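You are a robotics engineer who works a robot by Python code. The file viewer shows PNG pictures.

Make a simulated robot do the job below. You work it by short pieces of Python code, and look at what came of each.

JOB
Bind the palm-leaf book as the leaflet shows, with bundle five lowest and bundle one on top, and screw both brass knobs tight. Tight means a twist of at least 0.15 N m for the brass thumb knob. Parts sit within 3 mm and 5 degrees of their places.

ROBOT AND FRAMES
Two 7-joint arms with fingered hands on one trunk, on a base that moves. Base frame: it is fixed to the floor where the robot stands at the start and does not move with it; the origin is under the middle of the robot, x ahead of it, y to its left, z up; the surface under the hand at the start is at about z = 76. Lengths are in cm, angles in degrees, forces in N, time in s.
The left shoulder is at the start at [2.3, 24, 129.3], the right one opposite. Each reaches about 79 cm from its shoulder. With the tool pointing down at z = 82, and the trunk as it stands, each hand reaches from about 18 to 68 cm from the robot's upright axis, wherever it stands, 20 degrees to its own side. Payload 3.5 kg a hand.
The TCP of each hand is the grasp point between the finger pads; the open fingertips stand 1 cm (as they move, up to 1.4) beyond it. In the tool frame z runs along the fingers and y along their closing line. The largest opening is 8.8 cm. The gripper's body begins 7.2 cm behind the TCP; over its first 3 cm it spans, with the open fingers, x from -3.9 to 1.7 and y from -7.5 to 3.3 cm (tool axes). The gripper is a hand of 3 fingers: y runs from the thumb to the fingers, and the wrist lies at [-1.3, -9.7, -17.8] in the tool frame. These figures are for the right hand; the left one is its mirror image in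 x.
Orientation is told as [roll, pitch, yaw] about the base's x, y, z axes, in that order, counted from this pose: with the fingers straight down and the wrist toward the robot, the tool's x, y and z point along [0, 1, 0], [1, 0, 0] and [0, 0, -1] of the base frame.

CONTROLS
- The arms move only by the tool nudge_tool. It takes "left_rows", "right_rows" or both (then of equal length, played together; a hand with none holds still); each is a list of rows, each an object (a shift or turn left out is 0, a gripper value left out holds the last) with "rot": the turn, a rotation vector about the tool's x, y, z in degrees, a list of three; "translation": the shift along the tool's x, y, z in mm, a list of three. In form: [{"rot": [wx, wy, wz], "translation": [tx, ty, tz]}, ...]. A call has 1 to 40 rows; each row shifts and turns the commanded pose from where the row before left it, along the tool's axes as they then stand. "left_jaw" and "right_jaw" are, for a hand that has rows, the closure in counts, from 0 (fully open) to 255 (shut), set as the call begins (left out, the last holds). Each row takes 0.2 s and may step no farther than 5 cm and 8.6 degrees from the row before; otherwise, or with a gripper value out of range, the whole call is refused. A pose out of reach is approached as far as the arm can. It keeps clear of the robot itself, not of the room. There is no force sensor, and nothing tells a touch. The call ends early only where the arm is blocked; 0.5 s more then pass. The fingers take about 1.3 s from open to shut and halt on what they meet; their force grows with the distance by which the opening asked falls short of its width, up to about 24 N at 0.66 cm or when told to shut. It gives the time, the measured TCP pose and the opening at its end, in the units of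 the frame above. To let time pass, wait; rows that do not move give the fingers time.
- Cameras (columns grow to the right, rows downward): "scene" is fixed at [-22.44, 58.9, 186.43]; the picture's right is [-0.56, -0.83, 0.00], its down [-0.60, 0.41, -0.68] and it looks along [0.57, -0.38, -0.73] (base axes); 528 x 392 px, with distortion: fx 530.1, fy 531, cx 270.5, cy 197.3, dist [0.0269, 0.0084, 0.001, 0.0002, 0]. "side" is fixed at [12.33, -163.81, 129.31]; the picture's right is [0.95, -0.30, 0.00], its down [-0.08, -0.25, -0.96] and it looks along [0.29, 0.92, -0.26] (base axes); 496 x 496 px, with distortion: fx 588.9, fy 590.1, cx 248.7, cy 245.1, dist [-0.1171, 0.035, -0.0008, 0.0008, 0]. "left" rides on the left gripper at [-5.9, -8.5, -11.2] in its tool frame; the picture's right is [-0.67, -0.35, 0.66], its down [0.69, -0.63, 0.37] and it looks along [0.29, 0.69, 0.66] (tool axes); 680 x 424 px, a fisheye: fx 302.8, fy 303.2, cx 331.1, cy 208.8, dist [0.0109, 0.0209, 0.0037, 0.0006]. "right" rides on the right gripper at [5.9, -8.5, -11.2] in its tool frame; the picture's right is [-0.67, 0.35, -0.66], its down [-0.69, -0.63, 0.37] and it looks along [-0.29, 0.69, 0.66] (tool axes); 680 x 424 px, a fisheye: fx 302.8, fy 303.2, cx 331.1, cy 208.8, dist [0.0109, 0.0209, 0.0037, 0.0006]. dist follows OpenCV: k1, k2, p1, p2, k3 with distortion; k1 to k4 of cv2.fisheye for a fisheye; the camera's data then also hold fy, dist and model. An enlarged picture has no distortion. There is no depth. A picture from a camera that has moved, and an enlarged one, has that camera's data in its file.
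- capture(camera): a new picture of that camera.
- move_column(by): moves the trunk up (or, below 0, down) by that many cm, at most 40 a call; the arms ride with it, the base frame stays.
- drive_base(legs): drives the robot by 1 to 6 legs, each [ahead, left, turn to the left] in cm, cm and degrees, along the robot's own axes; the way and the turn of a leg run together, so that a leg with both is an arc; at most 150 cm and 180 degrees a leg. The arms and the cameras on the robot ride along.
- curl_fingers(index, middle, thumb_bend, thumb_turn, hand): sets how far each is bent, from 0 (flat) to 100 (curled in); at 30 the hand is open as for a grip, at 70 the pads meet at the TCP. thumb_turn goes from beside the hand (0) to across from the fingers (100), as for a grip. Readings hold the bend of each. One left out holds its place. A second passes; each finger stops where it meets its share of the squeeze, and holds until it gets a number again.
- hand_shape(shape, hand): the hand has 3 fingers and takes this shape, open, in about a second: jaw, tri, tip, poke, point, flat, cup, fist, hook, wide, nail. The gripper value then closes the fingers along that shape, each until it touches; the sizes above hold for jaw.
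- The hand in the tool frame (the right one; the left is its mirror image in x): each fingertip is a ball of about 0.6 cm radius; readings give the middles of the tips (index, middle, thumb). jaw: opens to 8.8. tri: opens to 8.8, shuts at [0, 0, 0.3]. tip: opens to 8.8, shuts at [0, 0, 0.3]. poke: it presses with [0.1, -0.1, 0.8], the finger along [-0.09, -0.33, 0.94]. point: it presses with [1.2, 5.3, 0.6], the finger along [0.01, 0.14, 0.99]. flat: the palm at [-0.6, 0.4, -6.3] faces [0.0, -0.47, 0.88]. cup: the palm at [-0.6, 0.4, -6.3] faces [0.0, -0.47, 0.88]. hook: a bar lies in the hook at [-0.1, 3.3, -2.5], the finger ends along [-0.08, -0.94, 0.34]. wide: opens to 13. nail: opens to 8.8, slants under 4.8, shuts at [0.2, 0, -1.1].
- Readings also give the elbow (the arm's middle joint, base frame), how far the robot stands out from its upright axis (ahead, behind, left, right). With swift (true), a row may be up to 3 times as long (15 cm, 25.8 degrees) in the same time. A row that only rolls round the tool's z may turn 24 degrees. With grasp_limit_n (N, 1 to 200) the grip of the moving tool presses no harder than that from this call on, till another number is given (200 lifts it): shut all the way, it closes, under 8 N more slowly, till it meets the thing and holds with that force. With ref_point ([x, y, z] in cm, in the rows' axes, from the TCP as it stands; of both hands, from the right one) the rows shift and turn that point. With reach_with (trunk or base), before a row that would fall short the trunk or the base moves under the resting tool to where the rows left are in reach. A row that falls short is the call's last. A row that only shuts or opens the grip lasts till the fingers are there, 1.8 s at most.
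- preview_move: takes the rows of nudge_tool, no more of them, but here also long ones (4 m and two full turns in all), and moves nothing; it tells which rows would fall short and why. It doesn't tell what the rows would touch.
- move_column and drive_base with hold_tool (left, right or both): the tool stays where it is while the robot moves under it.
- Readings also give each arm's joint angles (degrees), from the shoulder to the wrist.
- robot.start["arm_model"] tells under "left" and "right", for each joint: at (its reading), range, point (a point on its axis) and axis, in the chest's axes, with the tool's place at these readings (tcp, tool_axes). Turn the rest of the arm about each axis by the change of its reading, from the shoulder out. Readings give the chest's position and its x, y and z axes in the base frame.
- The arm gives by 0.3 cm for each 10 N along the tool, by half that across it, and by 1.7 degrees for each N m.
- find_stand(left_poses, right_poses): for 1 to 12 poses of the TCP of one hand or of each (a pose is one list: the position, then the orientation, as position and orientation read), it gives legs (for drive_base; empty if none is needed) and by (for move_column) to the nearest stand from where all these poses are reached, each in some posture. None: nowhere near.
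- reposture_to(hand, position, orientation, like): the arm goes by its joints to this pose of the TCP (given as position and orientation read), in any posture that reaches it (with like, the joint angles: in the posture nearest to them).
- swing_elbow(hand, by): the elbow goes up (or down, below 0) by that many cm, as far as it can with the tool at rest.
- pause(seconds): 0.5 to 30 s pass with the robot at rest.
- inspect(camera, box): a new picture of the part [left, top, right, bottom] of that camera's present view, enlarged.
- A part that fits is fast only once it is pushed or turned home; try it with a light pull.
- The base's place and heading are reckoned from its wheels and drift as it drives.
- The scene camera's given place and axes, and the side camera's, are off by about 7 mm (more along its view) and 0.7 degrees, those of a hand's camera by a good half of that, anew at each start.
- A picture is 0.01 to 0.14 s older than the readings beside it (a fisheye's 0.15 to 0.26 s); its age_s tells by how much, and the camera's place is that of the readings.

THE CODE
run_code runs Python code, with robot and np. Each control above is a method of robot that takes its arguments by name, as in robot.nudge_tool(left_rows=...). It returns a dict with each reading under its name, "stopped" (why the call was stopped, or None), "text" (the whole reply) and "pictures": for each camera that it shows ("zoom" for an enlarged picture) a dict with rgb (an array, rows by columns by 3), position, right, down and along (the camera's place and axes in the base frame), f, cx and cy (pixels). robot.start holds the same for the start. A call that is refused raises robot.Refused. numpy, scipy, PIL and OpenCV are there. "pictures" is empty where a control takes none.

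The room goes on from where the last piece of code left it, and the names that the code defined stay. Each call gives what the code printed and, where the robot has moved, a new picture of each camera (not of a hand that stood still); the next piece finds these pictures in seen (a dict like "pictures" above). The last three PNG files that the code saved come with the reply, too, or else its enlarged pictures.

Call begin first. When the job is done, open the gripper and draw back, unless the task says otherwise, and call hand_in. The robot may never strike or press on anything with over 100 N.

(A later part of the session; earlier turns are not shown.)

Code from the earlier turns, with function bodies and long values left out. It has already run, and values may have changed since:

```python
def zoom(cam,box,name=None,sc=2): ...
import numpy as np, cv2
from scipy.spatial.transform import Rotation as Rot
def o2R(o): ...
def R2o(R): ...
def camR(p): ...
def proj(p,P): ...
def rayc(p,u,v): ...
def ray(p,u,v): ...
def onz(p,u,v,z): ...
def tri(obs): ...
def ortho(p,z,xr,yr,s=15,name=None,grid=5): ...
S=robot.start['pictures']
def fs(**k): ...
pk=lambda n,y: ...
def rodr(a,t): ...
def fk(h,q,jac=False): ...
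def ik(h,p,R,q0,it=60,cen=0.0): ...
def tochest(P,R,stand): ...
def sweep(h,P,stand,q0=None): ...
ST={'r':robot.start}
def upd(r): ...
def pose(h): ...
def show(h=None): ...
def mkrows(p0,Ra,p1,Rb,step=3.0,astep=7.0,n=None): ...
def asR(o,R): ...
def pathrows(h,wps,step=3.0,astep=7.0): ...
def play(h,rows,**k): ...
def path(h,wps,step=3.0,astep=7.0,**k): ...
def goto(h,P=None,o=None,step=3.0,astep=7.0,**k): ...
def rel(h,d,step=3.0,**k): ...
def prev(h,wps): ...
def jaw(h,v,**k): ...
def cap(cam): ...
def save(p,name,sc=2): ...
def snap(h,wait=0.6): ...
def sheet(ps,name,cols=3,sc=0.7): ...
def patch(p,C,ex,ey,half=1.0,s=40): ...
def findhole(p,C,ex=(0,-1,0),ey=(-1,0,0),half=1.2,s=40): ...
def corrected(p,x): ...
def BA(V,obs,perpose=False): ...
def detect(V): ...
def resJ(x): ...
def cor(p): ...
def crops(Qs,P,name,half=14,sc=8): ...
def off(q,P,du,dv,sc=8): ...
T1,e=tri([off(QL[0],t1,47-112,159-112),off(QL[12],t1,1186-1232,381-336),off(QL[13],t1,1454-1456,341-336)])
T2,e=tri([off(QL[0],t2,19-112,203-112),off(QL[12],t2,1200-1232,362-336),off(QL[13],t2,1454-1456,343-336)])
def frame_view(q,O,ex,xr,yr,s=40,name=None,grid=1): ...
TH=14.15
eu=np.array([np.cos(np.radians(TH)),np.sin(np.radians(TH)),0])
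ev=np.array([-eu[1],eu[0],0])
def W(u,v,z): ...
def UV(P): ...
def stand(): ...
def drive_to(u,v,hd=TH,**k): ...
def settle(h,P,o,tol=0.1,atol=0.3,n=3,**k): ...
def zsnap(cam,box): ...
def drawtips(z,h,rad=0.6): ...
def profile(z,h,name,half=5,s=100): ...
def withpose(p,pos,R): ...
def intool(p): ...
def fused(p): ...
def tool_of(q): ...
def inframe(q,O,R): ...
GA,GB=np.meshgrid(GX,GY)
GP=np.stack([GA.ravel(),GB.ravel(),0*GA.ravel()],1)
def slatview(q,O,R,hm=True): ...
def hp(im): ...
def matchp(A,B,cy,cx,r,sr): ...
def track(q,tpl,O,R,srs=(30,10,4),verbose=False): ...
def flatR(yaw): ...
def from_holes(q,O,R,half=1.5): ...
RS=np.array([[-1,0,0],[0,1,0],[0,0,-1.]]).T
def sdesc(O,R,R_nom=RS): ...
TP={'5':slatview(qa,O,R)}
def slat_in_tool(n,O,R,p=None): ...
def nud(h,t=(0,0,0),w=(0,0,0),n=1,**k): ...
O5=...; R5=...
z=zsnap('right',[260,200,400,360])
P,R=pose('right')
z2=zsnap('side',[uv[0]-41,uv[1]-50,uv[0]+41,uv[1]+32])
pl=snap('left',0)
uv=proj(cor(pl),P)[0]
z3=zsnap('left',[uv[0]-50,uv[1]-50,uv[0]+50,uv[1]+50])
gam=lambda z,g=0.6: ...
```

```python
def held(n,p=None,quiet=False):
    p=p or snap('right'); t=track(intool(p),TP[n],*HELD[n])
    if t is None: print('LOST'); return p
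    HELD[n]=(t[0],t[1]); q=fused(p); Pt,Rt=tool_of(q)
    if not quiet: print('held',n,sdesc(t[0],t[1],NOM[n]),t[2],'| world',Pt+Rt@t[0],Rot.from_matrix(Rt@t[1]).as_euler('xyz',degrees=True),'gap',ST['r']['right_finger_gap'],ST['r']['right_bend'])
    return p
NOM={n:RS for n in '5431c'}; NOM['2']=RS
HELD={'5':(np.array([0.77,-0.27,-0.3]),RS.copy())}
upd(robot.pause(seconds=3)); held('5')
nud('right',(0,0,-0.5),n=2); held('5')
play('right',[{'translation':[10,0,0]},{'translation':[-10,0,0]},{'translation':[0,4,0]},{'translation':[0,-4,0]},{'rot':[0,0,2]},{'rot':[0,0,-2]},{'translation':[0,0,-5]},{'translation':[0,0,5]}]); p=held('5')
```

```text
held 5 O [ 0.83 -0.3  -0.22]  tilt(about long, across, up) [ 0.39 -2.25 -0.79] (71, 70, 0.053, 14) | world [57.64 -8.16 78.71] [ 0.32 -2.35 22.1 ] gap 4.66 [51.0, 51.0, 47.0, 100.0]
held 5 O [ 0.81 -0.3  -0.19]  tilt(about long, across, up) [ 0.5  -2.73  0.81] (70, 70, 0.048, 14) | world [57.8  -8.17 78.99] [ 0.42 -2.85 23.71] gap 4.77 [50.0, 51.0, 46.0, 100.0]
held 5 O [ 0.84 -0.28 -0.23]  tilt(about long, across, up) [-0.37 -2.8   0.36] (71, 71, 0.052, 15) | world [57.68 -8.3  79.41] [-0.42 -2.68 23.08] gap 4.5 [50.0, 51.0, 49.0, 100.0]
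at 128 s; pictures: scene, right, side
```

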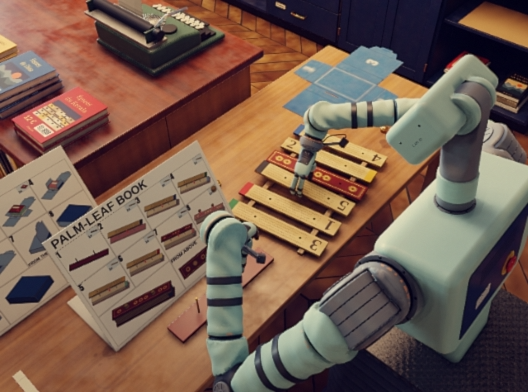

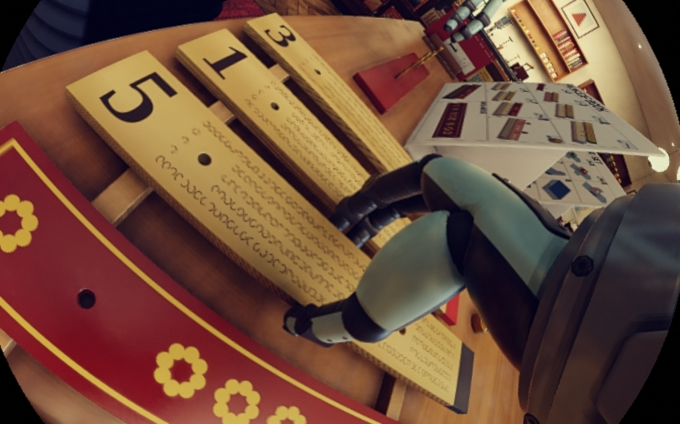

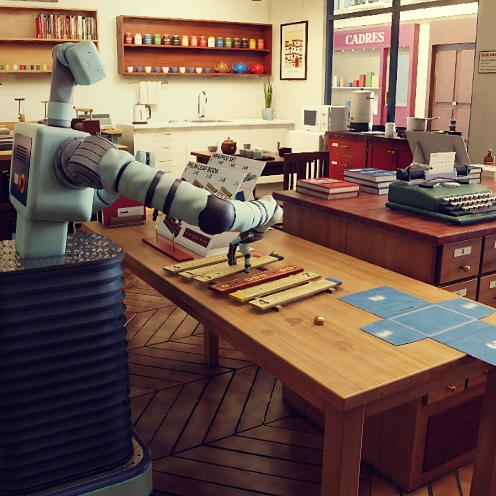

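```python
for i in range(6):
    held('5'); print('   ',ST['r']['time_s'],ST['r']['right_fingertips'])
```

```text
held 5 O [ 0.84 -0.28 -0.23]  tilt(about long, across, up) [-0.37 -2.78  0.36] (71, 71, 0.051, 15) | world [57.68 -8.3  79.41] [-0.43 -2.67 23.08] gap 4.5 [50.0, 51.0, 49.0, 100.0]
    128.4 [[0.46, 2.73, 0.44], [-0.97, 2.82, 0.34], [-0.04, -3.2, 0.2]]
held 5 O [ 0.87 -0.27 -0.26]  tilt(about long, across, up) [ 0.04 -0.77 -1.51] (71, 70, 0.054, 15) | world [57.65 -8.3  79.44] [ 0.   -0.66 21.2 ] gap 4.58 [51.0, 51.0, 48.0, 99.0]
    129.0 [[0.47, 2.67, 0.3], [-0.94, 2.7, 0.33], [0.07, -3.19, 0.37]]
held 5 O [ 0.8  -0.3  -0.26]  tilt(about long, across, up) [ 0.28 -0.12 -0.35] (71, 71, 0.045, 15) | world [57.72 -8.31 79.44] [ 0.24 -0.01 22.35] gap 4.64 [51.0, 50.0, 48.0, 100.0]
    129.6 [[0.47, 2.67, 0.3], [-0.94, 2.7, 0.33], [-0.07, -3.15, 0.33]]
held 5 O [ 0.8  -0.3  -0.26]  tilt(about long, across, up) [ 0.3  -0.08 -0.35] (71, 71, 0.046, 15) | world [57.72 -8.31 79.44] [ 0.26  0.04 22.36] gap 4.64 [51.0, 50.0, 48.0, 100.0]
    130.2 [[0.47, 2.67, 0.3], [-0.94, 2.7, 0.33], [-0.07, -3.15, 0.33]]
held 5 O [ 0.8  -0.3  -0.26]  tilt(about long, across, up) [ 0.29 -0.11 -0.35] (71, 71, 0.045, 15) | world [57.72 -8.31 79.44] [ 0.25  0.   22.35] gap 4.64 [51.0, 50.0, 48.0, 100.0]
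    130.8 [[0.47, 2.67, 0.3], [-0.94, 2.7, 0.33], [-0.07, -3.15, 0.33]]
held 5 O [ 0.8  -0.3  -0.26]  tilt(about long, across, up) [ 0.28 -0.13 -0.35] (71, 71, 0.045, 15) | world [57.72 -8.31 79.44] [ 0.24 -0.01 22.35] gap 4.64 [51.0, 50.0, 48.0, 100.0]
    131.4 [[0.47, 2.67, 0.3], [-0.94, 2.7, 0.33], [-0.07, -3.15, 0.33]]
at 131 s; pictures: scene, side
```

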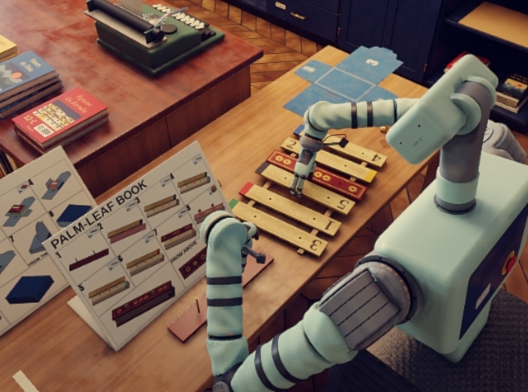

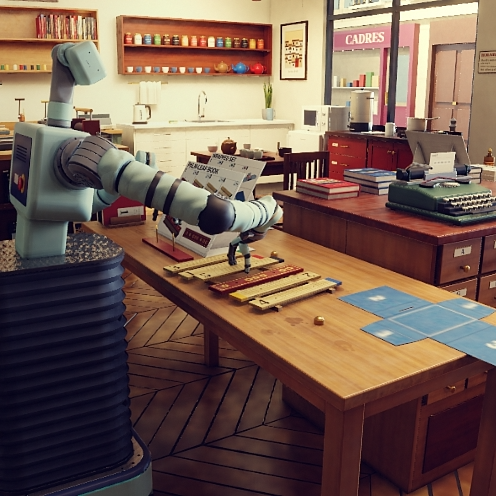

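```python
for i in range(3):
    play('right',[{'translation':[10,0,0]},{'translation':[-10,0,0]},{'translation':[0,4,0]},{'translation':[0,-4,0]},{'rot':[0,0,2]},{'rot':[0,0,-2]},{'translation':[0,0,-5]},{'translation':[0,0,5]}]); p=held('5'); print('   ',ST['r']['time_s'],ST['r']['right_fingertips'])
    p=held('5')
```

```text
held 5 O [ 0.76 -0.31 -0.31]  tilt(about long, across, up) [-0.25  0.87  0.62] (70, 69, 0.046, 14) | world [57.78 -8.28 79.38] [-0.66  0.84 23.5 ] gap 4.52 [51.0, 50.0, 49.0, 100.0]
    134.1 [[0.47, 2.67, 0.3], [-1.02, 2.82, 0.32], [-0.14, -3.26, 0.19]]
held 5 O [ 0.85 -0.25 -0.27]  tilt(about long, across, up) [-0.33 -0.44 -0.86] (71, 70, 0.049, 15) | world [57.68 -8.27 79.34] [-0.74 -0.48 22.03] gap 4.52 [51.0, 50.0, 49.0, 99.0]
held 5 O [ 0.8  -0.28 -0.26]  tilt(about long, across, up) [-0.09 -0.29  0.12] (70, 70, 0.046, 14) | world [57.88 -8.09 79.28] [-0.13 -0.65 22.8 ] gap 4.59 [51.0, 50.0, 48.0, 100.0]
    137.1 [[0.47, 2.67, 0.3], [-1.02, 2.82, 0.32], [-0.02, -3.15, 0.38]]
held 5 O [ 0.8  -0.28 -0.26]  tilt(about long, across, up) [-0.1  -0.33  0.12] (70, 70, 0.048, 14) | world [57.88 -8.08 79.29] [-0.14 -0.69 22.8 ] gap 4.59 [51.0, 50.0, 48.0, 100.0]
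held 5 O [ 0.8  -0.28 -0.25]  tilt(about long, across, up) [-0.08 -0.31  0.14] (70, 70, 0.047, 14) | world [57.72 -8.36 79.16] [-0.17 -0.48 23.01] gap 4.59 [51.0, 50.0, 48.0, 100.0]
    140.3 [[0.47, 2.67, 0.3], [-1.02, 2.82, 0.32], [-0.02, -3.15, 0.38]]
held 5 O [ 0.8  -0.28 -0.25]  tilt(about long, across, up) [-0.08 -0.31  0.14] (70, 70, 0.047, 14) | world [57.73 -8.36 79.16] [-0.17 -0.49 23.  ] gap 4.59 [51.0, 50.0, 48.0, 100.0]
at 141 s; pictures: scene, side
```

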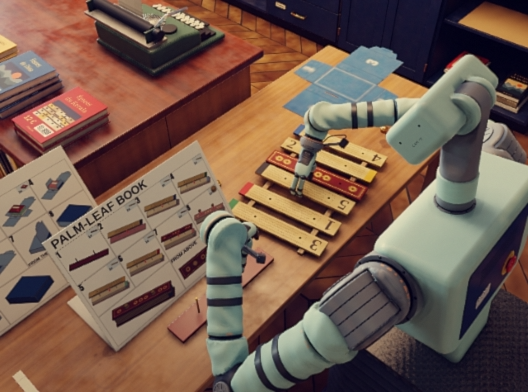

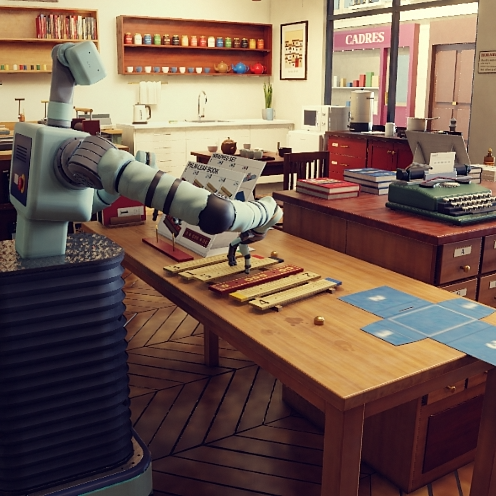

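```python
P,R=pose('right'); goto('right',[P[0],P[1],77.78],113.5,step=0.4)
jaw('right',90)
O5,R5,p=slat_in_tool('5',np.array([57.72,-8.3,77.96]),flatR(23.3))
Pt,Rt=tool_of(fused(p)); o=Rt.T@(O5-Pt)
nud('right',(o[0]-0.85,o[1]+0.15,o[2]+0.15))
O5,R5,p=slat_in_tool('5',O5,R5)
r=jaw('right',120,grasp_limit_n=200); print(r['right_finger_gap'],r['right_bend'])
HELD={'5':(np.array([0.85,-0.2,-0.15]),RS.copy())}
held('5')
for i in range(2):
    nud('right',(0,0,-0.4),n=2); held('5')
held('5');
```

```text
slat 5 O [ 0.8  -0.3  -0.06]  tilt(about long, across, up) [ 0.32  0.13 -0.02] (72, 72, 0.038, 14) | world [57.69 -8.28 77.97] [ 0.38  0.06 23.36] tips [[0.5, 3.36, 0.41], [-1.04, 3.43, 0.25], [0.0, -3.53, 0.23]]
slat 5 O [ 0.87 -0.13 -0.22]  tilt(about long, across, up) [ 0.26  0.13 -0.01] (69, 69, 0.042, 13) | world [57.72 -8.22 78.  ] [ 0.26  0.05 23.34] tips [[0.5, 3.36, 0.41], [-1.04, 3.43, 0.25], [0.0, -3.53, 0.23]]
4.56 [49.0, 49.0, 50.0, 100.0]
held 5 O [ 0.89 -0.16 -0.22]  tilt(about long, across, up) [0.31 0.13 0.12] (69, 68, 0.042, 12) | world [57.72 -8.24 77.99] [ 0.31  0.05 23.49] gap 4.78 [49.0, 49.0, 48.0, 99.0]
held 5 O [ 0.9  -0.14 -0.17]  tilt(about long, across, up) [ 0.03 -0.61  0.04] (69, 69, 0.042, 13) | world [57.65 -8.29 78.3 ] [ 0.04 -0.69 23.45] gap 4.7 [49.0, 49.0, 48.0, 100.0]
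held 5 O [ 0.91 -0.16 -0.14]  tilt(about long, across, up) [ 0.27 -1.17  0.08] (69, 69, 0.039, 13) | world [57.55 -8.23 78.71] [ 0.26 -1.24 23.48] gap 4.78 [49.0, 49.0, 46.0, 100.0]
held 5 O [ 0.92 -0.15 -0.15]  tilt(about long, across, up) [-0.33 -2.36  0.09] (69, 69, 0.038, 13) | world [57.64 -8.29 78.73] [-0.31 -2.46 23.48] gap 4.63 [49.0, 49.0, 48.0, 100.0]
at 150 s; pictures: scene, right, side
```

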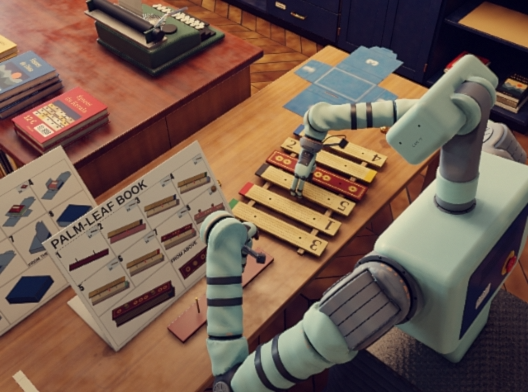

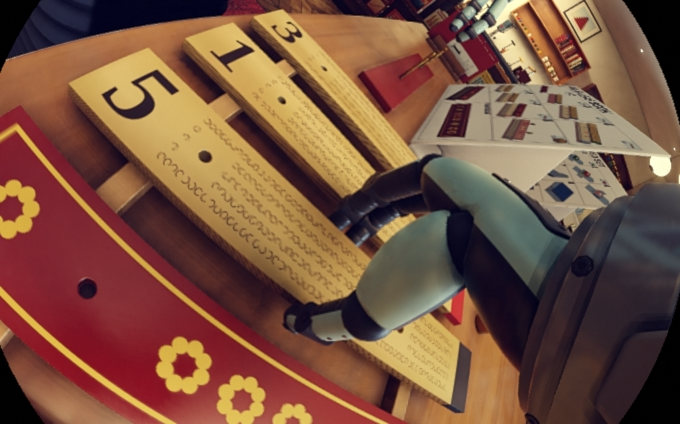

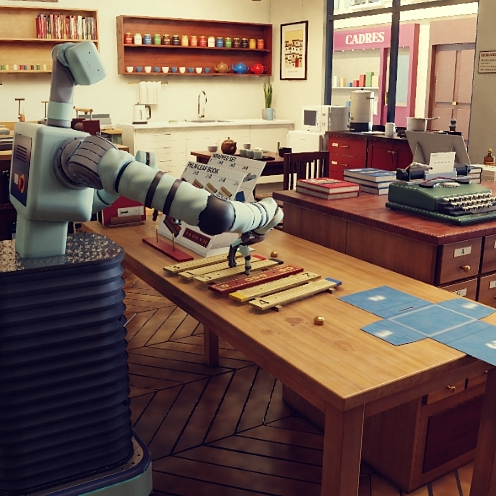

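```python
def setdown(n):
    global O5,R5
    p=held(n,quiet=True); Pt,Rt=tool_of(fused(p)); z=(Pt+Rt@HELD[n][0])[2]
    nud('right',(0,0,z-77.96),n=3); jaw('right',90)
    p=snap('right'); t=track(intool(p),TP[n],HELD[n][0],RS); return t
def trial(n,x,z,close,ns=6,y=-0.2):
    t=setdown(n); o=t[0]; yaw=np.degrees(Rot.from_matrix(t[1]@RS.T).as_rotvec())[2]
    nud('right',(o[0]-x,o[1]-y,o[2]-z),(0,0,yaw))
    close(); HELD[n]=(np.array([x,y,z]),RS.copy())
    out=[]
    for i in range(ns+1):
        if i==1: nud('right',(0,0,-0.8),n=3)
        if i==3: play('right',[{'translation':[10,0,0]},{'translation':[-10,0,0]},{'translation':[0,3,0]},{'translation':[0,-3,0]}])
        held(n,quiet=True); O,R=HELD[n]; out.append(np.r_[O,np.degrees(Rot.from_matrix(RS.T@R).as_rotvec()),ST['r']['right_finger_gap'],ST['r']['right_bend'][:3]])
    print(np.array(out))
print('3N z-0.2'); trial('5',0.8,-0.2,lambda:jaw('right',255,grasp_limit_n=3))
print('5N z0'); trial('5',0.8,0.0,lambda:jaw('right',255,grasp_limit_n=5))
print('5N z-0.5'); trial('5',0.8,-0.55,lambda:jaw('right',255,grasp_limit_n=5))
```

```text
3N z-0.2
[[ 0.77 -0.29 -0.23  0.27  0.07 -0.07  4.78 51.   50.   46.  ]
 [ 0.77 -0.29 -0.22  0.19  0.42  0.18  4.78 50.   50.   46.  ]
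 [ 0.77 -0.29 -0.21  0.16  0.36  0.18  4.78 50.   50.   46.  ]
 [ 0.78 -0.28 -0.2   0.06  0.05 -0.95  4.78 50.   50.   46.  ]
 [ 0.74 -0.3  -0.2   0.    0.01 -0.14  4.75 50.   50.   46.  ]
 [ 0.74 -0.3  -0.2   0.05 -0.01 -0.    4.75 50.   50.   46.  ]
 [ 0.74 -0.3  -0.2   0.05 -0.01 -0.    4.75 50.   50.   46.  ]]
5N z0
[[ 0.83 -0.25 -0.02  0.29  0.08 -0.14  4.65 50.   50.   47.  ]
 [ 0.82 -0.26 -0.02  0.49  0.29 -0.14  4.65 50.   50.   47.  ]
 [ 0.82 -0.26 -0.02  0.49  0.25 -0.15  4.65 50.   50.   47.  ]
 [ 0.82 -0.26 -0.01  0.49  0.25 -0.15  4.65 50.   50.   47.  ]
 [ 0.82 -0.26 -0.01  0.5   0.25 -0.15  4.65 50.   50.   47.  ]
 [ 0.82 -0.26 -0.01  0.49  0.25 -0.15  4.65 50.   50.   47.  ]
 [ 0.84 -0.29 -0.1   0.51  1.89 -0.84  4.5  51.   51.   49.  ]]
5N z-0.5
[[ 0.92 -0.   -1.17 12.5   0.3   1.12  4.02 53.   53.   51.  ]
 [ 0.85 -0.04 -1.22 14.    2.8   3.18  3.78 53.   56.   52.  ]
 [ 0.91 -0.01 -1.24 13.42  3.49  2.24  3.81 53.   56.   52.  ]
 [ 0.9  -0.02 -1.24 13.42  3.94  2.28  3.81 53.   56.   52.  ]
 [ 0.91 -0.02 -1.24 13.44  3.76  2.26  3.81 53.   56.   52.  ]
 [ 0.91 -0.02 -1.24 13.46  3.63  2.25  3.81 53.   56.   52.  ]
 [ 0.91 -0.02 -1.24 13.47  3.54  2.24  3.81 53.   56.   52.  ]]
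at 183 s; pictures: scene, right, side
```

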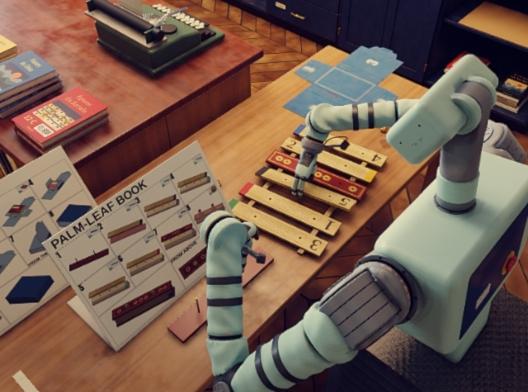

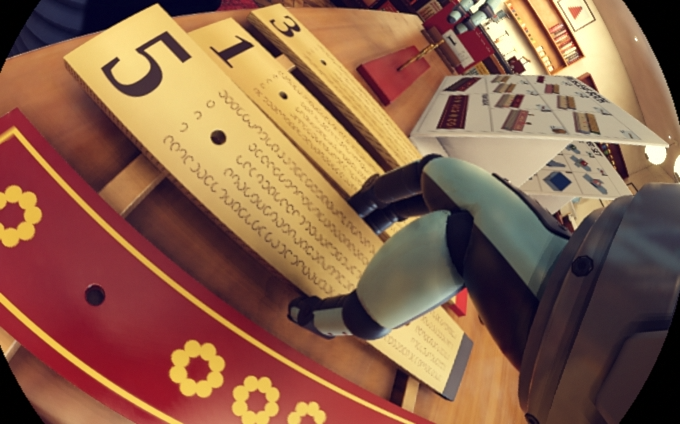

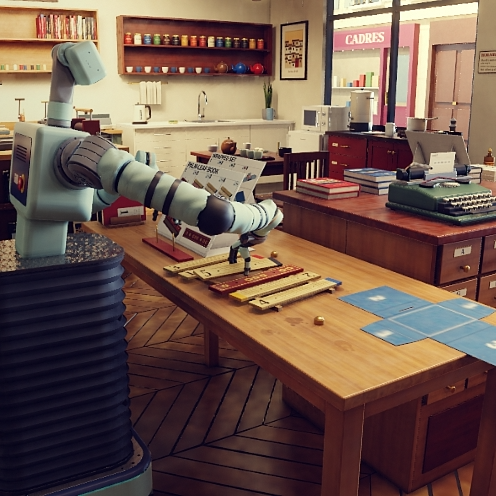

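```python
P,R=pose('right'); print(P)
goto('right',[P[0],P[1],77.4],None,step=0.3)
jaw('right',112); jaw('right',90)
nud('right',(0,0,-0.7),n=2)
HELD['5']=(np.array([0.9,-0.1,0.15]),RS.copy()); p=held('5')
def trial(n,x,z,close,ns=8,y=-0.2,down=True):
    if down: t=setdown(n)
    else: p=snap('right'); t=track(intool(p),TP[n],HELD[n][0],RS)
    o=t[0]; yaw=np.degrees(Rot.from_matrix(t[1]@RS.T).as_rotvec())[2]
    nud('right',(o[0]-x,o[1]-y,o[2]-z),(0,0,yaw))
    close(); HELD[n]=(np.array([x,y,z]),RS.copy())
    out=[]
    for i in range(ns+1):
        if i==1: nud('right',(0,0,-0.8),n=3)
        if i in (3,5,7): play('right',[{'translation':[10,0,0]},{'translation':[-10,0,0]},{'translation':[0,3,0]},{'translation':[0,-3,0]}]*2)
        held(n,quiet=True); O,R=HELD[n]; out.append(np.r_[O,np.degrees(Rot.from_matrix(RS.T@R).as_rotvec()),ST['r']['right_finger_gap'],ST['r']['right_bend'][:3]])
    print(np.array(out))
print('4N z0.18'); trial('5',0.8,0.18,lambda:jaw('right',255,grasp_limit_n=4),down=False)
```

```text
[58.32 -8.05 78.28]
held 5 O [ 0.97 -0.06  0.06]  tilt(about long, across, up) [0.25 0.02 1.74] (68, 68, 0.043, 11) | world [57.59 -8.52 77.96] [ 0.22  0.02 23.11] gap 5.51 [45.0, 44.0, 45.0, 99.0]
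4N z0.18
[[ 0.82 -0.16  0.11  0.08 -0.07 -0.08  4.65 49.   49.   48.  ]
 [ 0.83 -0.16  0.12  0.04 -0.18 -0.51  4.65 49.   49.   48.  ]
 [ 0.79 -0.19  0.13  0.21 -0.28  0.44  4.78 49.   49.   47.  ]
 [ 0.81 -0.18  0.13  0.3  -0.17 -0.12  4.76 49.   49.   47.  ]
 [ 0.81 -0.18  0.13  0.3  -0.17 -0.13  4.76 49.   49.   47.  ]
 [ 0.81 -0.18  0.14  0.29 -0.12 -0.14  4.76 49.   49.   47.  ]
 [ 0.81 -0.18  0.14  0.3  -0.16 -0.14  4.76 49.   49.   47.  ]
 [ 0.81 -0.18  0.14  0.28 -0.13 -0.15  4.76 49.   49.   47.  ]
 [ 0.81 -0.18  0.14  0.27 -0.13 -0.15  4.76 49.   49.   47.  ]]
at 202 s; pictures: scene, right, side
```

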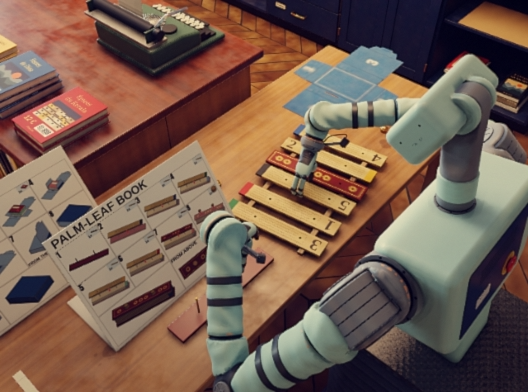

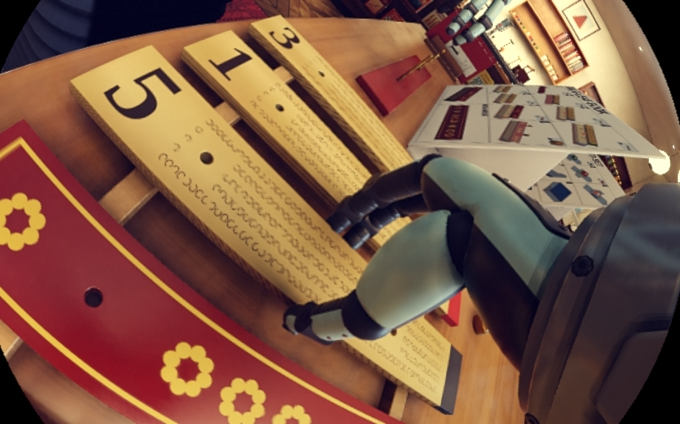

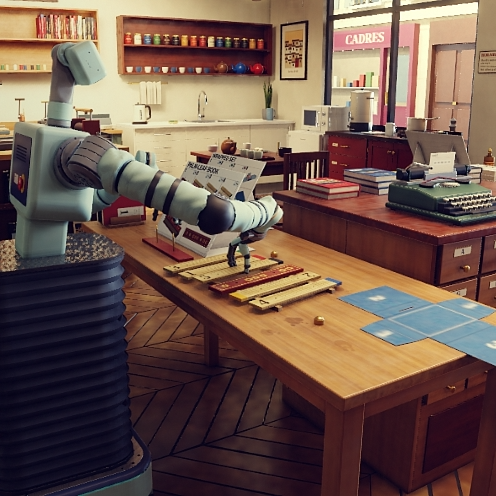

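```python
def srows(p0,Ra,p1,Rb,v=1.2,av=4.0):
    w=Rot.from_matrix(Ra.T@Rb).as_rotvec(); d=np.array(p1,float)-p0
    n=int(max(2,np.ceil(1.57*np.linalg.norm(d)/v),np.ceil(1.57*np.degrees(np.linalg.norm(w))/av)))
    n=min(n,40); s=(1-np.cos(np.pi*np.arange(n+1)/n))/2; rows=[]
    for i in range(n):
        R=Ra@Rot.from_rotvec(w*s[i]).as_matrix(); ds=s[i+1]-s[i]
        rows.append({'translation':[float(x) for x in R.T@d*ds*10],'rot':[float(x) for x in np.degrees(w)*ds]})
    return rows
def sgoto(h,P=None,o=None,v=1.2,av=4.0,**k):
    p,R=pose(h); rows=srows(p,R,p if P is None else np.array(P,float),asR(o,R),v,av)
    t=robot.preview_move(**{h+'_rows':rows})['text']
    if not t.startswith('every'): raise RuntimeError(t)
    return play(h,rows,**k)
goto('left',W(46,14,96),TH-55)
P,R=pose('right'); sgoto('right',[P[0],P[1],81.5],v=0.6); held('5')
sgoto('right',W(51,-20,81.5),TH); held('5'); show()
```

```text
held 5 O [ 0.81 -0.18  0.14]  tilt(about long, across, up) [ 0.31 -0.09 -0.15] (71, 71, 0.048, 13) | world [57.56 -8.51 81.27] [ 0.33 -0.   22.91] gap 4.76 [49.0, 49.0, 47.0, 100.0]
held 5 O [ 0.81 -0.18  0.15]  tilt(about long, across, up) [ 0.09  0.06 -0.16] (70, 67, 0.053, 12) | world [53.84 -6.23 81.2 ] [ -0.08   0.09 -75.76] gap 4.76 [49.0, 49.0, 47.0, 100.0]
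left [41.26, 24.69, 96.11] [-0.3, 0.0, -41.4] gap 8.77 q [37.0, 49.6, -6.4, 130.5, 110.7, -113.0, 39.4] elb [16.59, 45.67, 96.65]
right [54.19, -7.1, 81.35] [0.0, 0.2, 14.4] gap 4.76 q [49.0, 53.1, -55.7, 123.3, 56.3, -98.6, 103.9] elb [40.48, -39.3, 99.23]
at 214 s; pictures: scene, right, left, side
```

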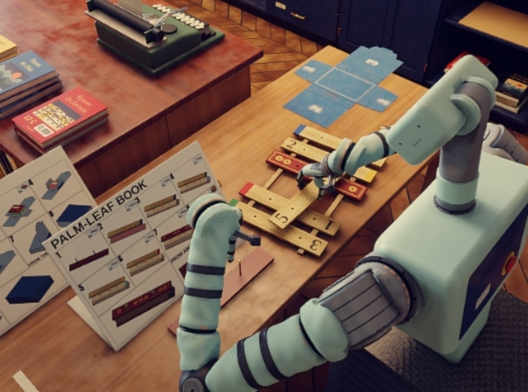

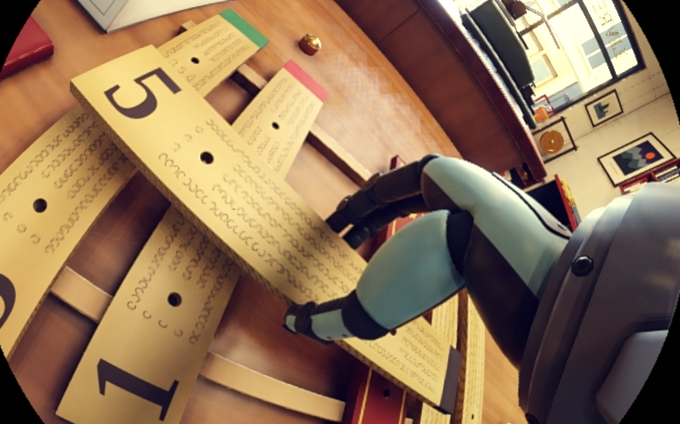

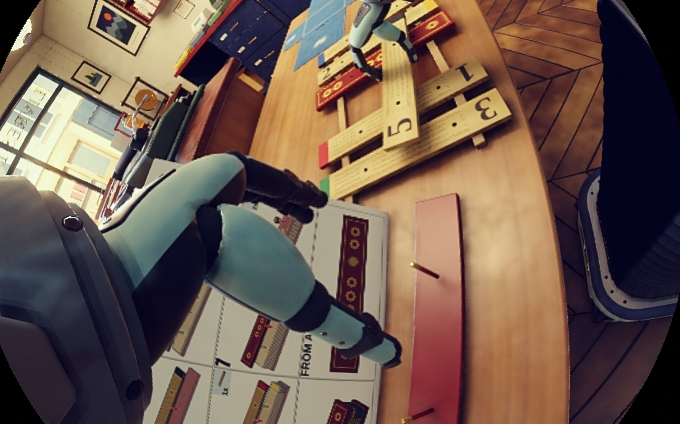

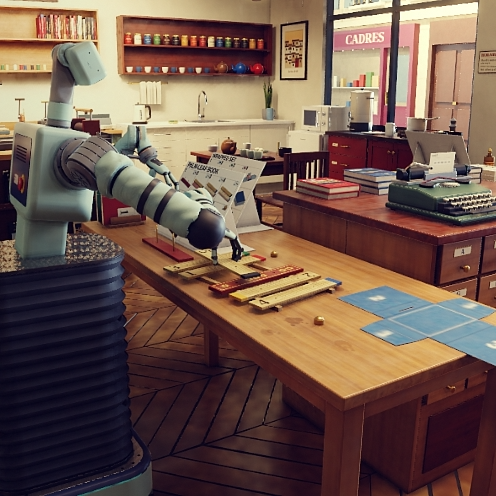

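```python
sgoto('right',W(50,-18,86.5),TH); held('5')
r=drive_to(4.5,23); held('5'); show()
```

```text
held 5 O [ 0.81 -0.18  0.15]  tilt(about long, across, up) [ 0.09  0.1  -0.17] (71, 69, 0.046, 13) | world [52.53 -4.2  86.32] [ -0.09   0.11 -76.38] gap 4.76 [49.0, 49.0, 47.0, 100.0]
stand [ 4.52 22.01 14.1 ]
held 5 O [ 0.81 -0.18  0.15]  tilt(about long, across, up) [ 0.1   0.07 -0.17] (70, 67, 0.052, 12) | world [46.17 21.5  86.37] [  0.22  -0.04 -75.81] gap 4.76 [49.0, 49.0, 47.0, 100.0]
left [34.72, 50.39, 96.2] [-0.2, 0.1, -40.7] gap 8.77 q [37.0, 49.6, -6.4, 130.5, 110.7, -113.0, 39.4] elb [9.82, 71.29, 96.83]
right [46.52, 20.74, 86.5] [-0.1, -0.1, 14.4] gap 4.76 q [55.4, 51.4, -53.7, 128.2, 68.2, -112.1, 112.9] elb [37.1, -11.54, 100.87]
at 219 s; pictures: scene, right, left, side
```

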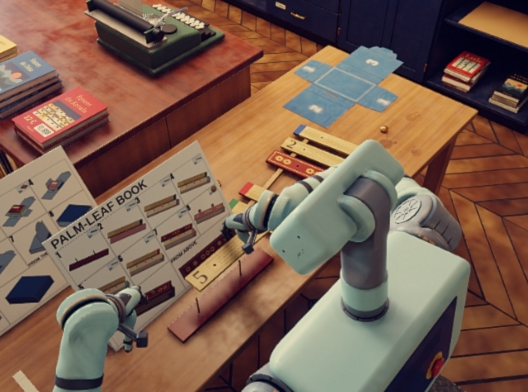

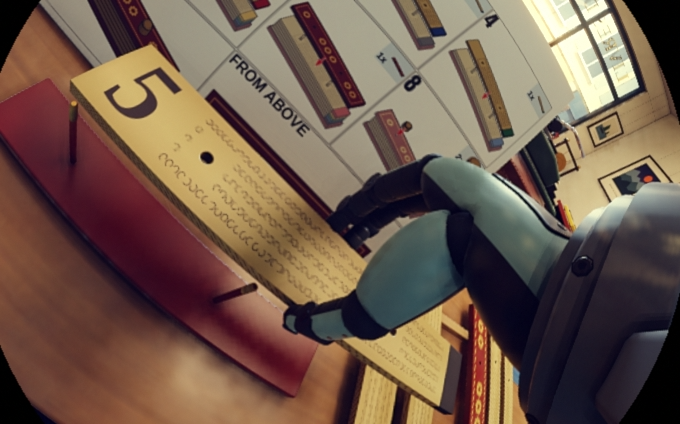

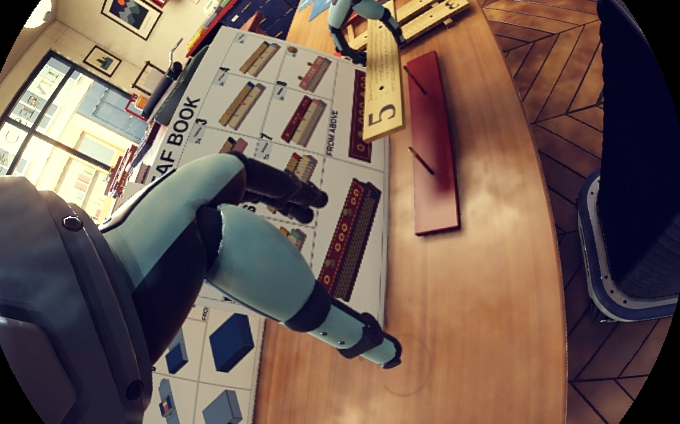

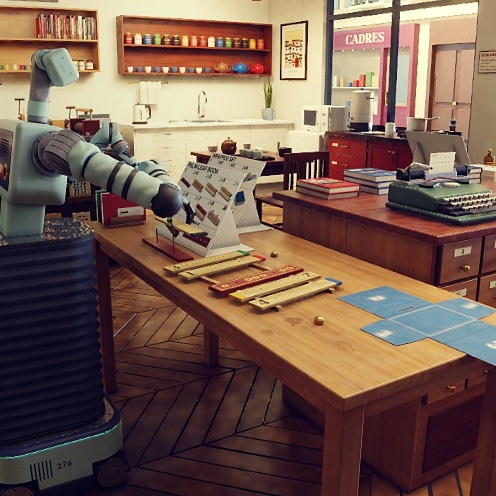

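```python
goto('left',W(45,37,89),TH-35,left_jaw=230)
sgoto('right',W(51.5,14,86.0),TH)
lib5=r'''
def zat(h,p,P,half=30):
    uv=proj(fused(p),P)[0]
    z=zsnap(h,[np.clip(uv[0]-half,0,679-2*half),np.clip(uv[1]-half,0,423-2*half),np.clip(uv[0]+half,2*half,679),np.clip(uv[1]+half,2*half,423)])
    z['tcp'],z['Rt']=p['tcp'],p['Rt']; return z
def findtip(q,C,half=1.0,s=120,rad=0.15):
    im,a,uv=patch(q,C,-ev,-eu,half,s); g=cv2.GaussianBlur(np.sqrt(im.astype(np.float32)),(0,0),1.2)
    gx=cv2.Sobel(g,cv2.CV_32F,1,0); gy=cv2.Sobel(g,cv2.CV_32F,0,1); n=len(a); acc=[]
    for t in np.linspace(0,2*np.pi,32,endpoint=False):
        G=np.linalg.norm(gx*np.cos(t)+gy*np.sin(t),axis=2)-0.7*np.linalg.norm(-gx*np.sin(t)+gy*np.cos(t),axis=2)
        M=np.array([[1,0,-rad*s*np.cos(t)],[0,1,-rad*s*np.sin(t)]]); acc.append(np.sqrt(np.maximum(cv2.warpAffine(G,M,(n,n)),0)))
    sc=cv2.GaussianBlur(np.mean(acc,0),(0,0),1); i,j=np.unravel_index(sc.argmax(),sc.shape)
    P=np.array(C)-ev*a[j]-eu*a[i]; v=(255*(im/255.)**0.6).astype(np.uint8); cv2.circle(v,(int(j),int(i)),int(rad*s*1.25),(0,255,0),1)
    return P,v,float(sc.max())
'''
open('lib5.py','w').write(lib5); exec(lib5)
pr=held('5'); pl=snap('left',0)
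vs=[];TZ={}
for h,p in (('right',pr),('left',pl)):
    for nm,T in (('1',T1),('2',T2)):
        z=zat(h,p,T); P,v,sc=findtip(fused(z),T,1.2); vs.append(v); TZ[h+nm]=(z,P); print(h,nm,P,UV(P),sc)
sheet(vs,'a.png',4,1.2)
```

```text
held 5 O [ 0.81 -0.18  0.15]  tilt(about long, across, up) [ 0.14  0.08 -0.19] (71, 69, 0.047, 13) | world [46.23 26.98 85.85] [  0.24  -0.05 -75.85] gap 4.76 [49.0, 49.0, 47.0, 100.0]
right 1 [40.69 34.86 83.3 ] [47.97 23.86 83.3 ] 1.1271991063010025
right 2 [44.56 21.63 83.26] [48.5  10.08 83.26] 2.3249093005489816
left 1 [41.07 35.43 83.3 ] [48.48 24.31 83.3 ] 3.1281872609404946
left 2 [44.52 21.79 83.26] [48.5  10.25 83.26] 2.0303345015278023
at 223 s; pictures: scene, right, left, side, a.png
```

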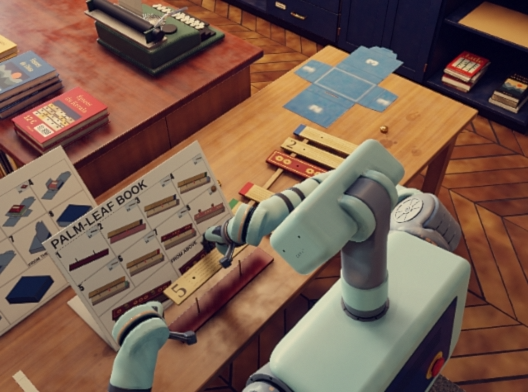

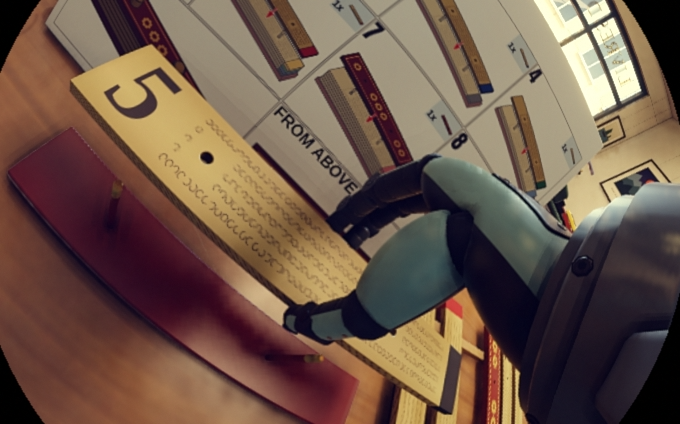

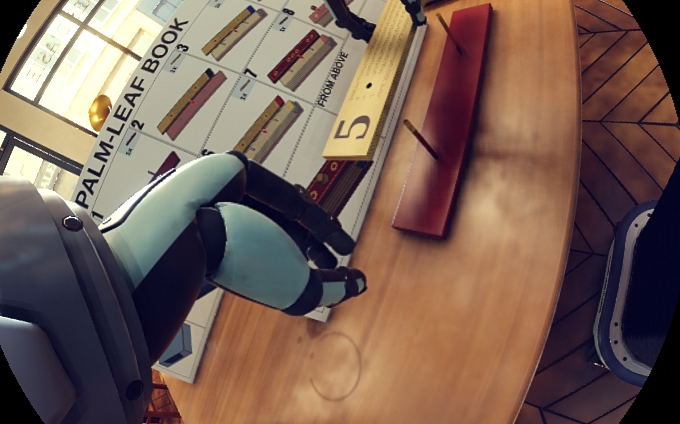

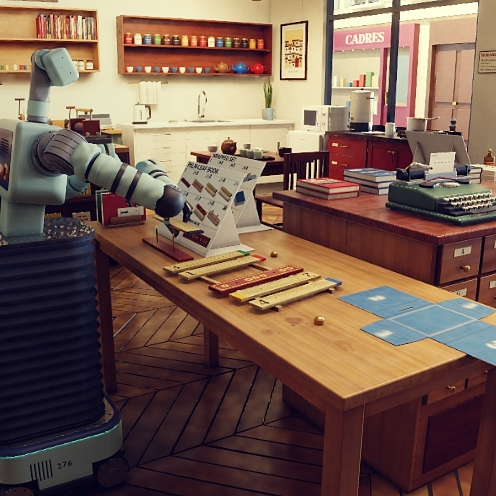

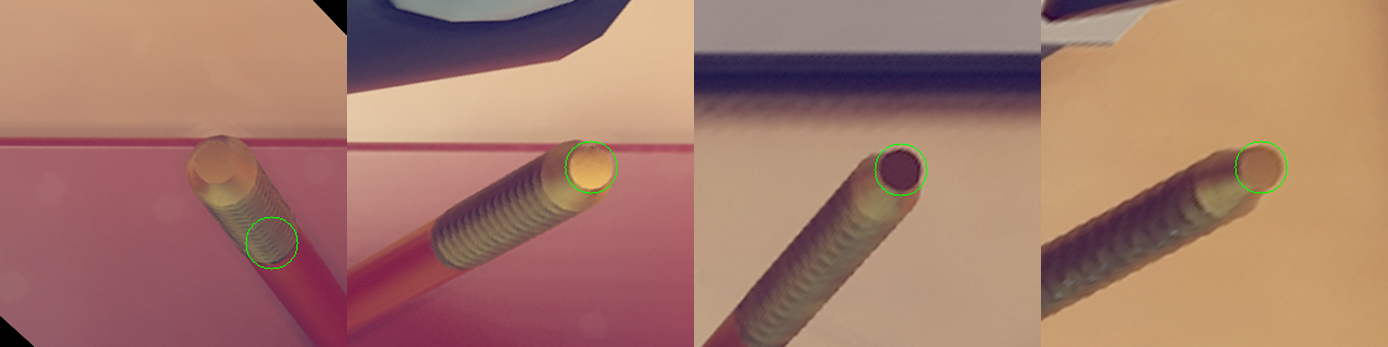

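```python
lib6=r'''
def zbox(h,p,PTS,pad=8):
    uv=proj(fused(p),PTS); lo=np.maximum(uv.min(0)-pad,0); hi=np.minimum(uv.max(0)+pad,[679,423])
    z=zsnap(h,[lo[0],lo[1],hi[0],hi[1]]); z['tcp'],z['Rt']=p['tcp'],p['Rt']; return z
_sv=slatview if 'slatview0' not in globals() else slatview0
slatview0=_sv
def slatview(q,O,R,hm=True):
    if q.get('model')=='fisheye': return slatview0(q,O,R,hm)
    uv=proj(q,O+GP@R.T).astype(np.float32); mu,mv=uv[:,0].reshape(GA.shape),uv[:,1].reshape(GA.shape)
    im=cv2.remap(q['rgb'],mu,mv,cv2.INTER_CUBIC); ok=cv2.remap(np.ones(q['rgb'].shape[:2],np.uint8),mu,mv,cv2.INTER_NEAREST,borderValue=0)
    return im,ok
def world_slat(n,pr):
    Pt,Rt=tool_of(fused(pr)); return Pt+Rt@HELD[n][0],Rt@HELD[n][1]
def left_track(n,pr,pl,LC):
    O,R=world_slat(n,pr); C=np.array([[a,b,0] for a in (-14.2,-4,4) for b in (-2.6,2.6)])
    z=zbox('left',pl,O+C@R.T); q=withpose(z,*LC); t=track(q,TP[n],O,R,srs=(20,8,4)); return t,q
def measure_tips(n,guess):
    global LC,TIP
    pr=held(n); pl=snap('left',0); ql=fused(pl); LC=(ql['position'],camR(ql))
    t,qz=left_track(n,pr,pl,LC); O,R=world_slat(n,pr); print('left sees',t[0],Rot.from_matrix(t[1]).as_euler('xyz',degrees=True),t[2])
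    qr=inframe(intool(pr),*HELD[n]); RC=(t[0]+t[1]@qr['position'],t[1]@camR(qr))
    vs=[];TIP=[];PL=[];PR=[]
    for T in guess:
        zl=withpose(zat('left',pl,T),*LC); Pl,v,s1=findtip(zl,T,1.0); vs.append(cv2.resize(v,(240,240)))
        zr=withpose(zat('right',pr,Pl),*RC); Pr,v,s2=findtip(zr,Pl,0.45); vs.append(cv2.resize(v,(240,240)))
        X,e=tri([(zl,*proj(zl,Pl)[0]),(zr,*proj(zr,Pr)[0])]); TIP.append(X); PL.append(Pl); PR.append(Pr); print('tip',UV(Pl),UV(Pr),'tri',UV(X),np.round(e,3),round(s1,1),round(s2,1))
    print('spacing',np.linalg.norm(TIP[0]-TIP[1]))
    for nm,Q,c in (('L',PL,LC[0]),('R',PR,RC[0])):
        k=14/np.linalg.norm(Q[0]-Q[1]); print(nm,'only',[UV(c+(x-c)*k) for x in Q])
    sheet(vs,'a.png',4,1.2); return t,qz
'''
open('lib6.py','w').write(lib6); exec(lib6)
goto('left',W(45,36,89),TH-48)
t,qz=measure_tips('5',[W(48.5,24.28,83.28),W(48.5,10.25,83.28)])
sheet([slatview(qz,t[0],t[1])[0],TP['5'][0]],'b.png',1,1.4)
```

```text
held 5 O [ 0.81 -0.18  0.15]  tilt(about long, across, up) [ 0.15  0.07 -0.18] (71, 69, 0.046, 13) | world [46.24 26.98 85.85] [  0.25  -0.06 -75.85] gap 4.76 [49.0, 49.0, 47.0, 100.0]
left sees [46.17 27.01 85.69] [  0.09   0.02 -75.74] (58, 41, 0.133, 0)
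tip [48.41 24.32 83.28] [48.41 24.26 83.28] tri [48.44 24.28 83.23] [0.01 0.01] 2.9 1.1
tip [48.36 10.39 83.28] [48.38 10.26 83.28] tri [48.45 10.17 83.15] [0.02 0.02] 2.0 2.3
spacing 14.111941189109599
L only [array([48.48, 24.25, 83.19]), array([48.43, 10.25, 83.19])]
R only [array([48.41, 24.26, 83.28]), array([48.37, 10.26, 83.28])]
at 224 s; pictures: scene, left, side, a.png, b.png
```

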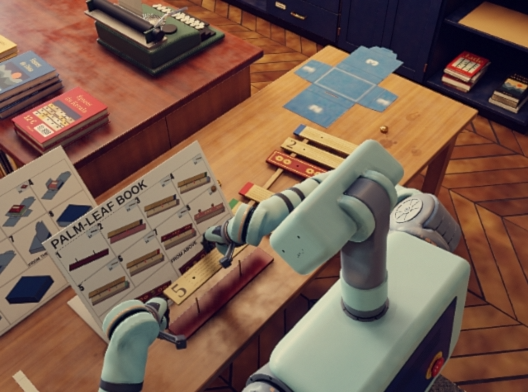

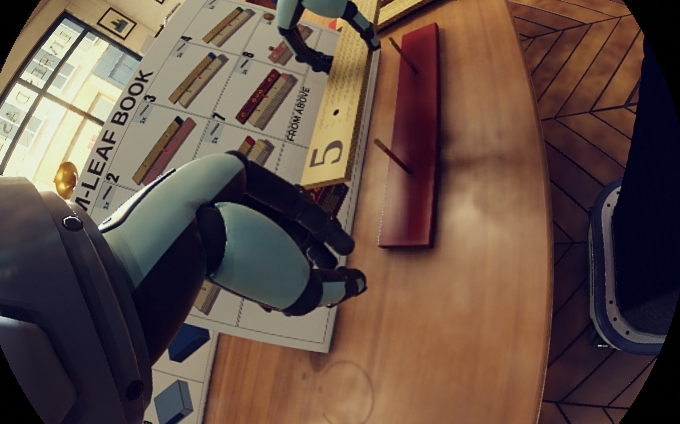

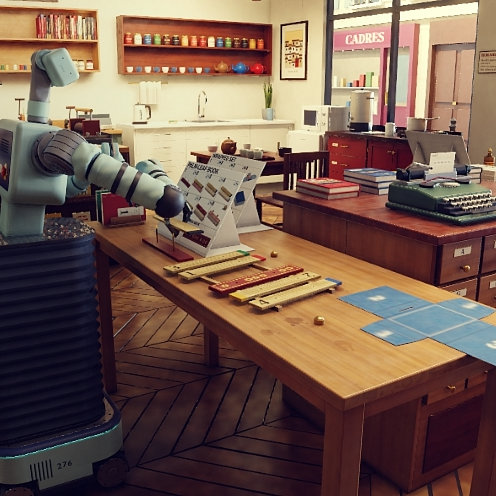

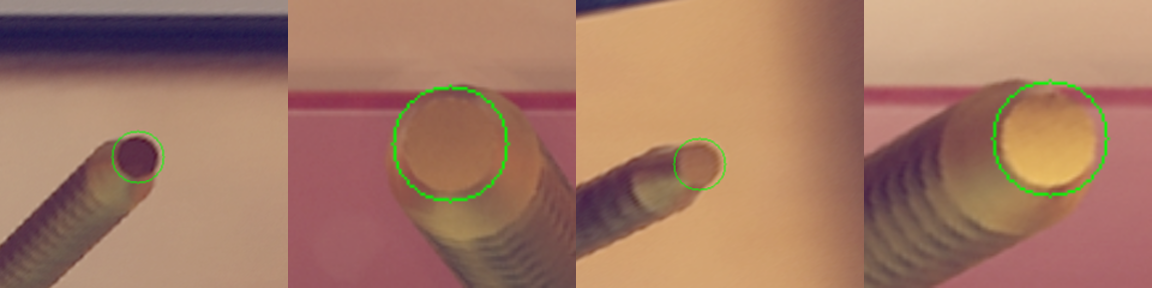

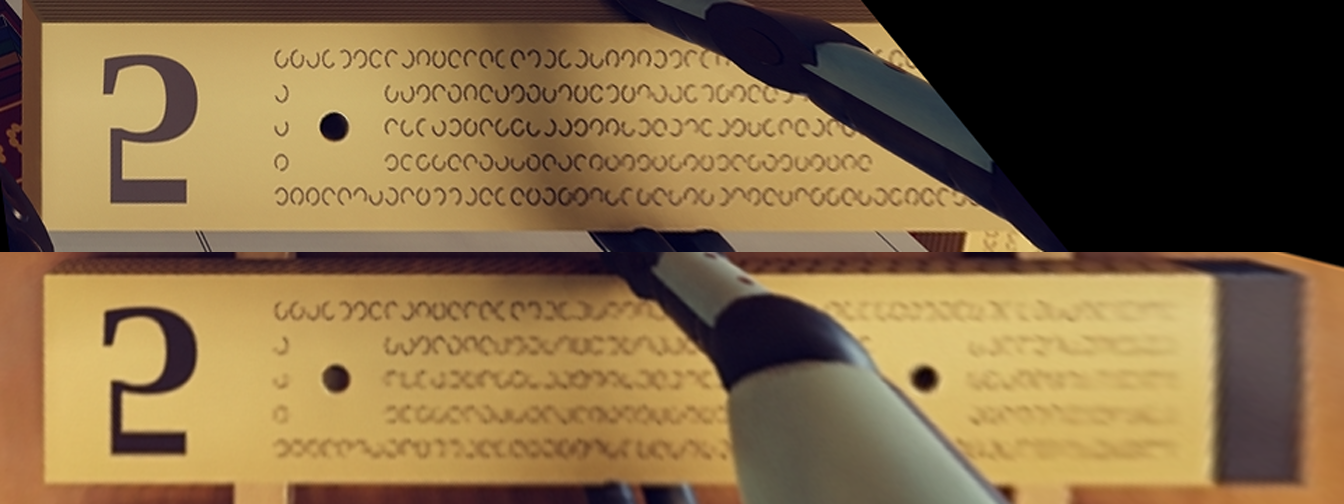

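```python
lib7=r'''
def observe(n,quiet=True):
    pr=held(n,quiet=quiet); pl=snap('left',0); t,qz=left_track(n,pr,pl,LC); Ow,Rw=world_slat(n,pr)
    if t is None: print('left lost'); return Ow,Rw,pr,pl
    O,R=t[0],t[1]
    ea=UV(O-7*R[:,0])-UV(TIP[0]); eb=UV(O+7*R[:,0])-UV(TIP[1])
    print('hole-tip L',ea,'R',eb,'roll %.1f'%Rot.from_matrix(R).as_euler('xyz',degrees=True)[0],'| by arm',UV(Ow-7*Rw[:,0])-UV(TIP[0]),UV(Ow+7*Rw[:,0])-UV(TIP[1]),t[2][:2],'| hand',HELD[n][0],np.degrees(Rot.from_matrix(RS.T@HELD[n][1]).as_rotvec()))
    return O,R,pr,pl
def target(dz):
    d=TIP[1]-TIP[0]; return (TIP[0]+TIP[1])/2+[0,0,dz],flatR(np.degrees(np.arctan2(d[1],d[0])))
def steer(n,O,R,Ot,Rt_,v=0.6):
    Oh,Rh=HELD[n]; Rtool=R@Rh.T; Ptool=O-Rtool@Oh; R1=Rt_@Rh.T; P1=Ot-R1@Oh
    return play('right',srows(Ptool,Rtool,P1,R1,v,2.0))
def servo(n,dz,it=4,tol=0.05):
    for i in range(it+1):
        O,R,pr,pl=observe(n); Ot,Rt_=target(dz)
        e=np.array([O+s*7*R[:,0]-Ot-s*7*Rt_[:,0] for s in (-1,1)])
        if (np.linalg.norm(e[:,:2],axis=1).max()<tol and abs(e[:,2]).max()<0.1) or i==it: return O,R,pr,pl
        steer(n,O,R,Ot,Rt_)
'''
open('lib7.py','w').write(lib7); exec(lib7)
TIP=[W(48.44,24.26,83.23),W(48.40,10.25,83.23)]
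O,R,pr,pl=observe('5'); steer('5',O,R,*target(2.6))
O,R,pr,pl=servo('5',1.2)
save(gam(zat('left',pl,TIP[0]-[0,0,1],60),0.7),'a.png',1.3)
```

```text
hole-tip L [ 2.92 -2.35  2.46] R [ 2.98 -2.34  2.46] roll 0.1 | by arm [ 2.99 -2.4   2.62] [ 3.03 -2.39  2.63] (58, 41) | hand [ 0.81 -0.18  0.15] [ 0.15  0.07 -0.18]
hole-tip L [ 0.11 -0.13  2.8 ] R [ 0.05 -0.12  2.78] roll 0.1 | by arm [ 0.15 -0.13  2.9 ] [ 0.07 -0.12  2.91] (58, 39) | hand [ 0.81 -0.18  0.16] [ 0.11  0.1  -0.19]
hole-tip L [0.01 0.2  1.2 ] R [-0.04  0.21  1.17] roll 0.1 | by arm [0.08 0.25 1.22] [0.01 0.26 1.22] (58, 40) | hand [ 0.81 -0.18  0.16] [ 0.11  0.12 -0.18]
hole-tip L [-0.06 -0.09  1.18] R [ 0.01 -0.08  1.15] roll -0.0 | by arm [ 0.03 -0.06  1.19] [ 0.08 -0.05  1.18] (58, 39) | hand [ 0.81 -0.18  0.16] [ 0.11  0.12 -0.18]
hole-tip L [ 0.02 -0.11  1.22] R [-0.03 -0.1   1.2 ] roll -0.0 | by arm [ 0.11 -0.14  1.24] [ 0.04 -0.13  1.26] (58, 39) | hand [ 0.81 -0.18  0.16] [ 0.12  0.13 -0.18]
hole-tip L [0.04 0.03 1.27] R [-0.01  0.04  1.25] roll -0.1 | by arm [ 0.03 -0.01  1.28] [-0.04  0.    1.27] (58, 39) | hand [ 0.81 -0.18  0.16] [ 0.13  0.12 -0.18]
at 233 s; pictures: scene, right, side, a.png
```

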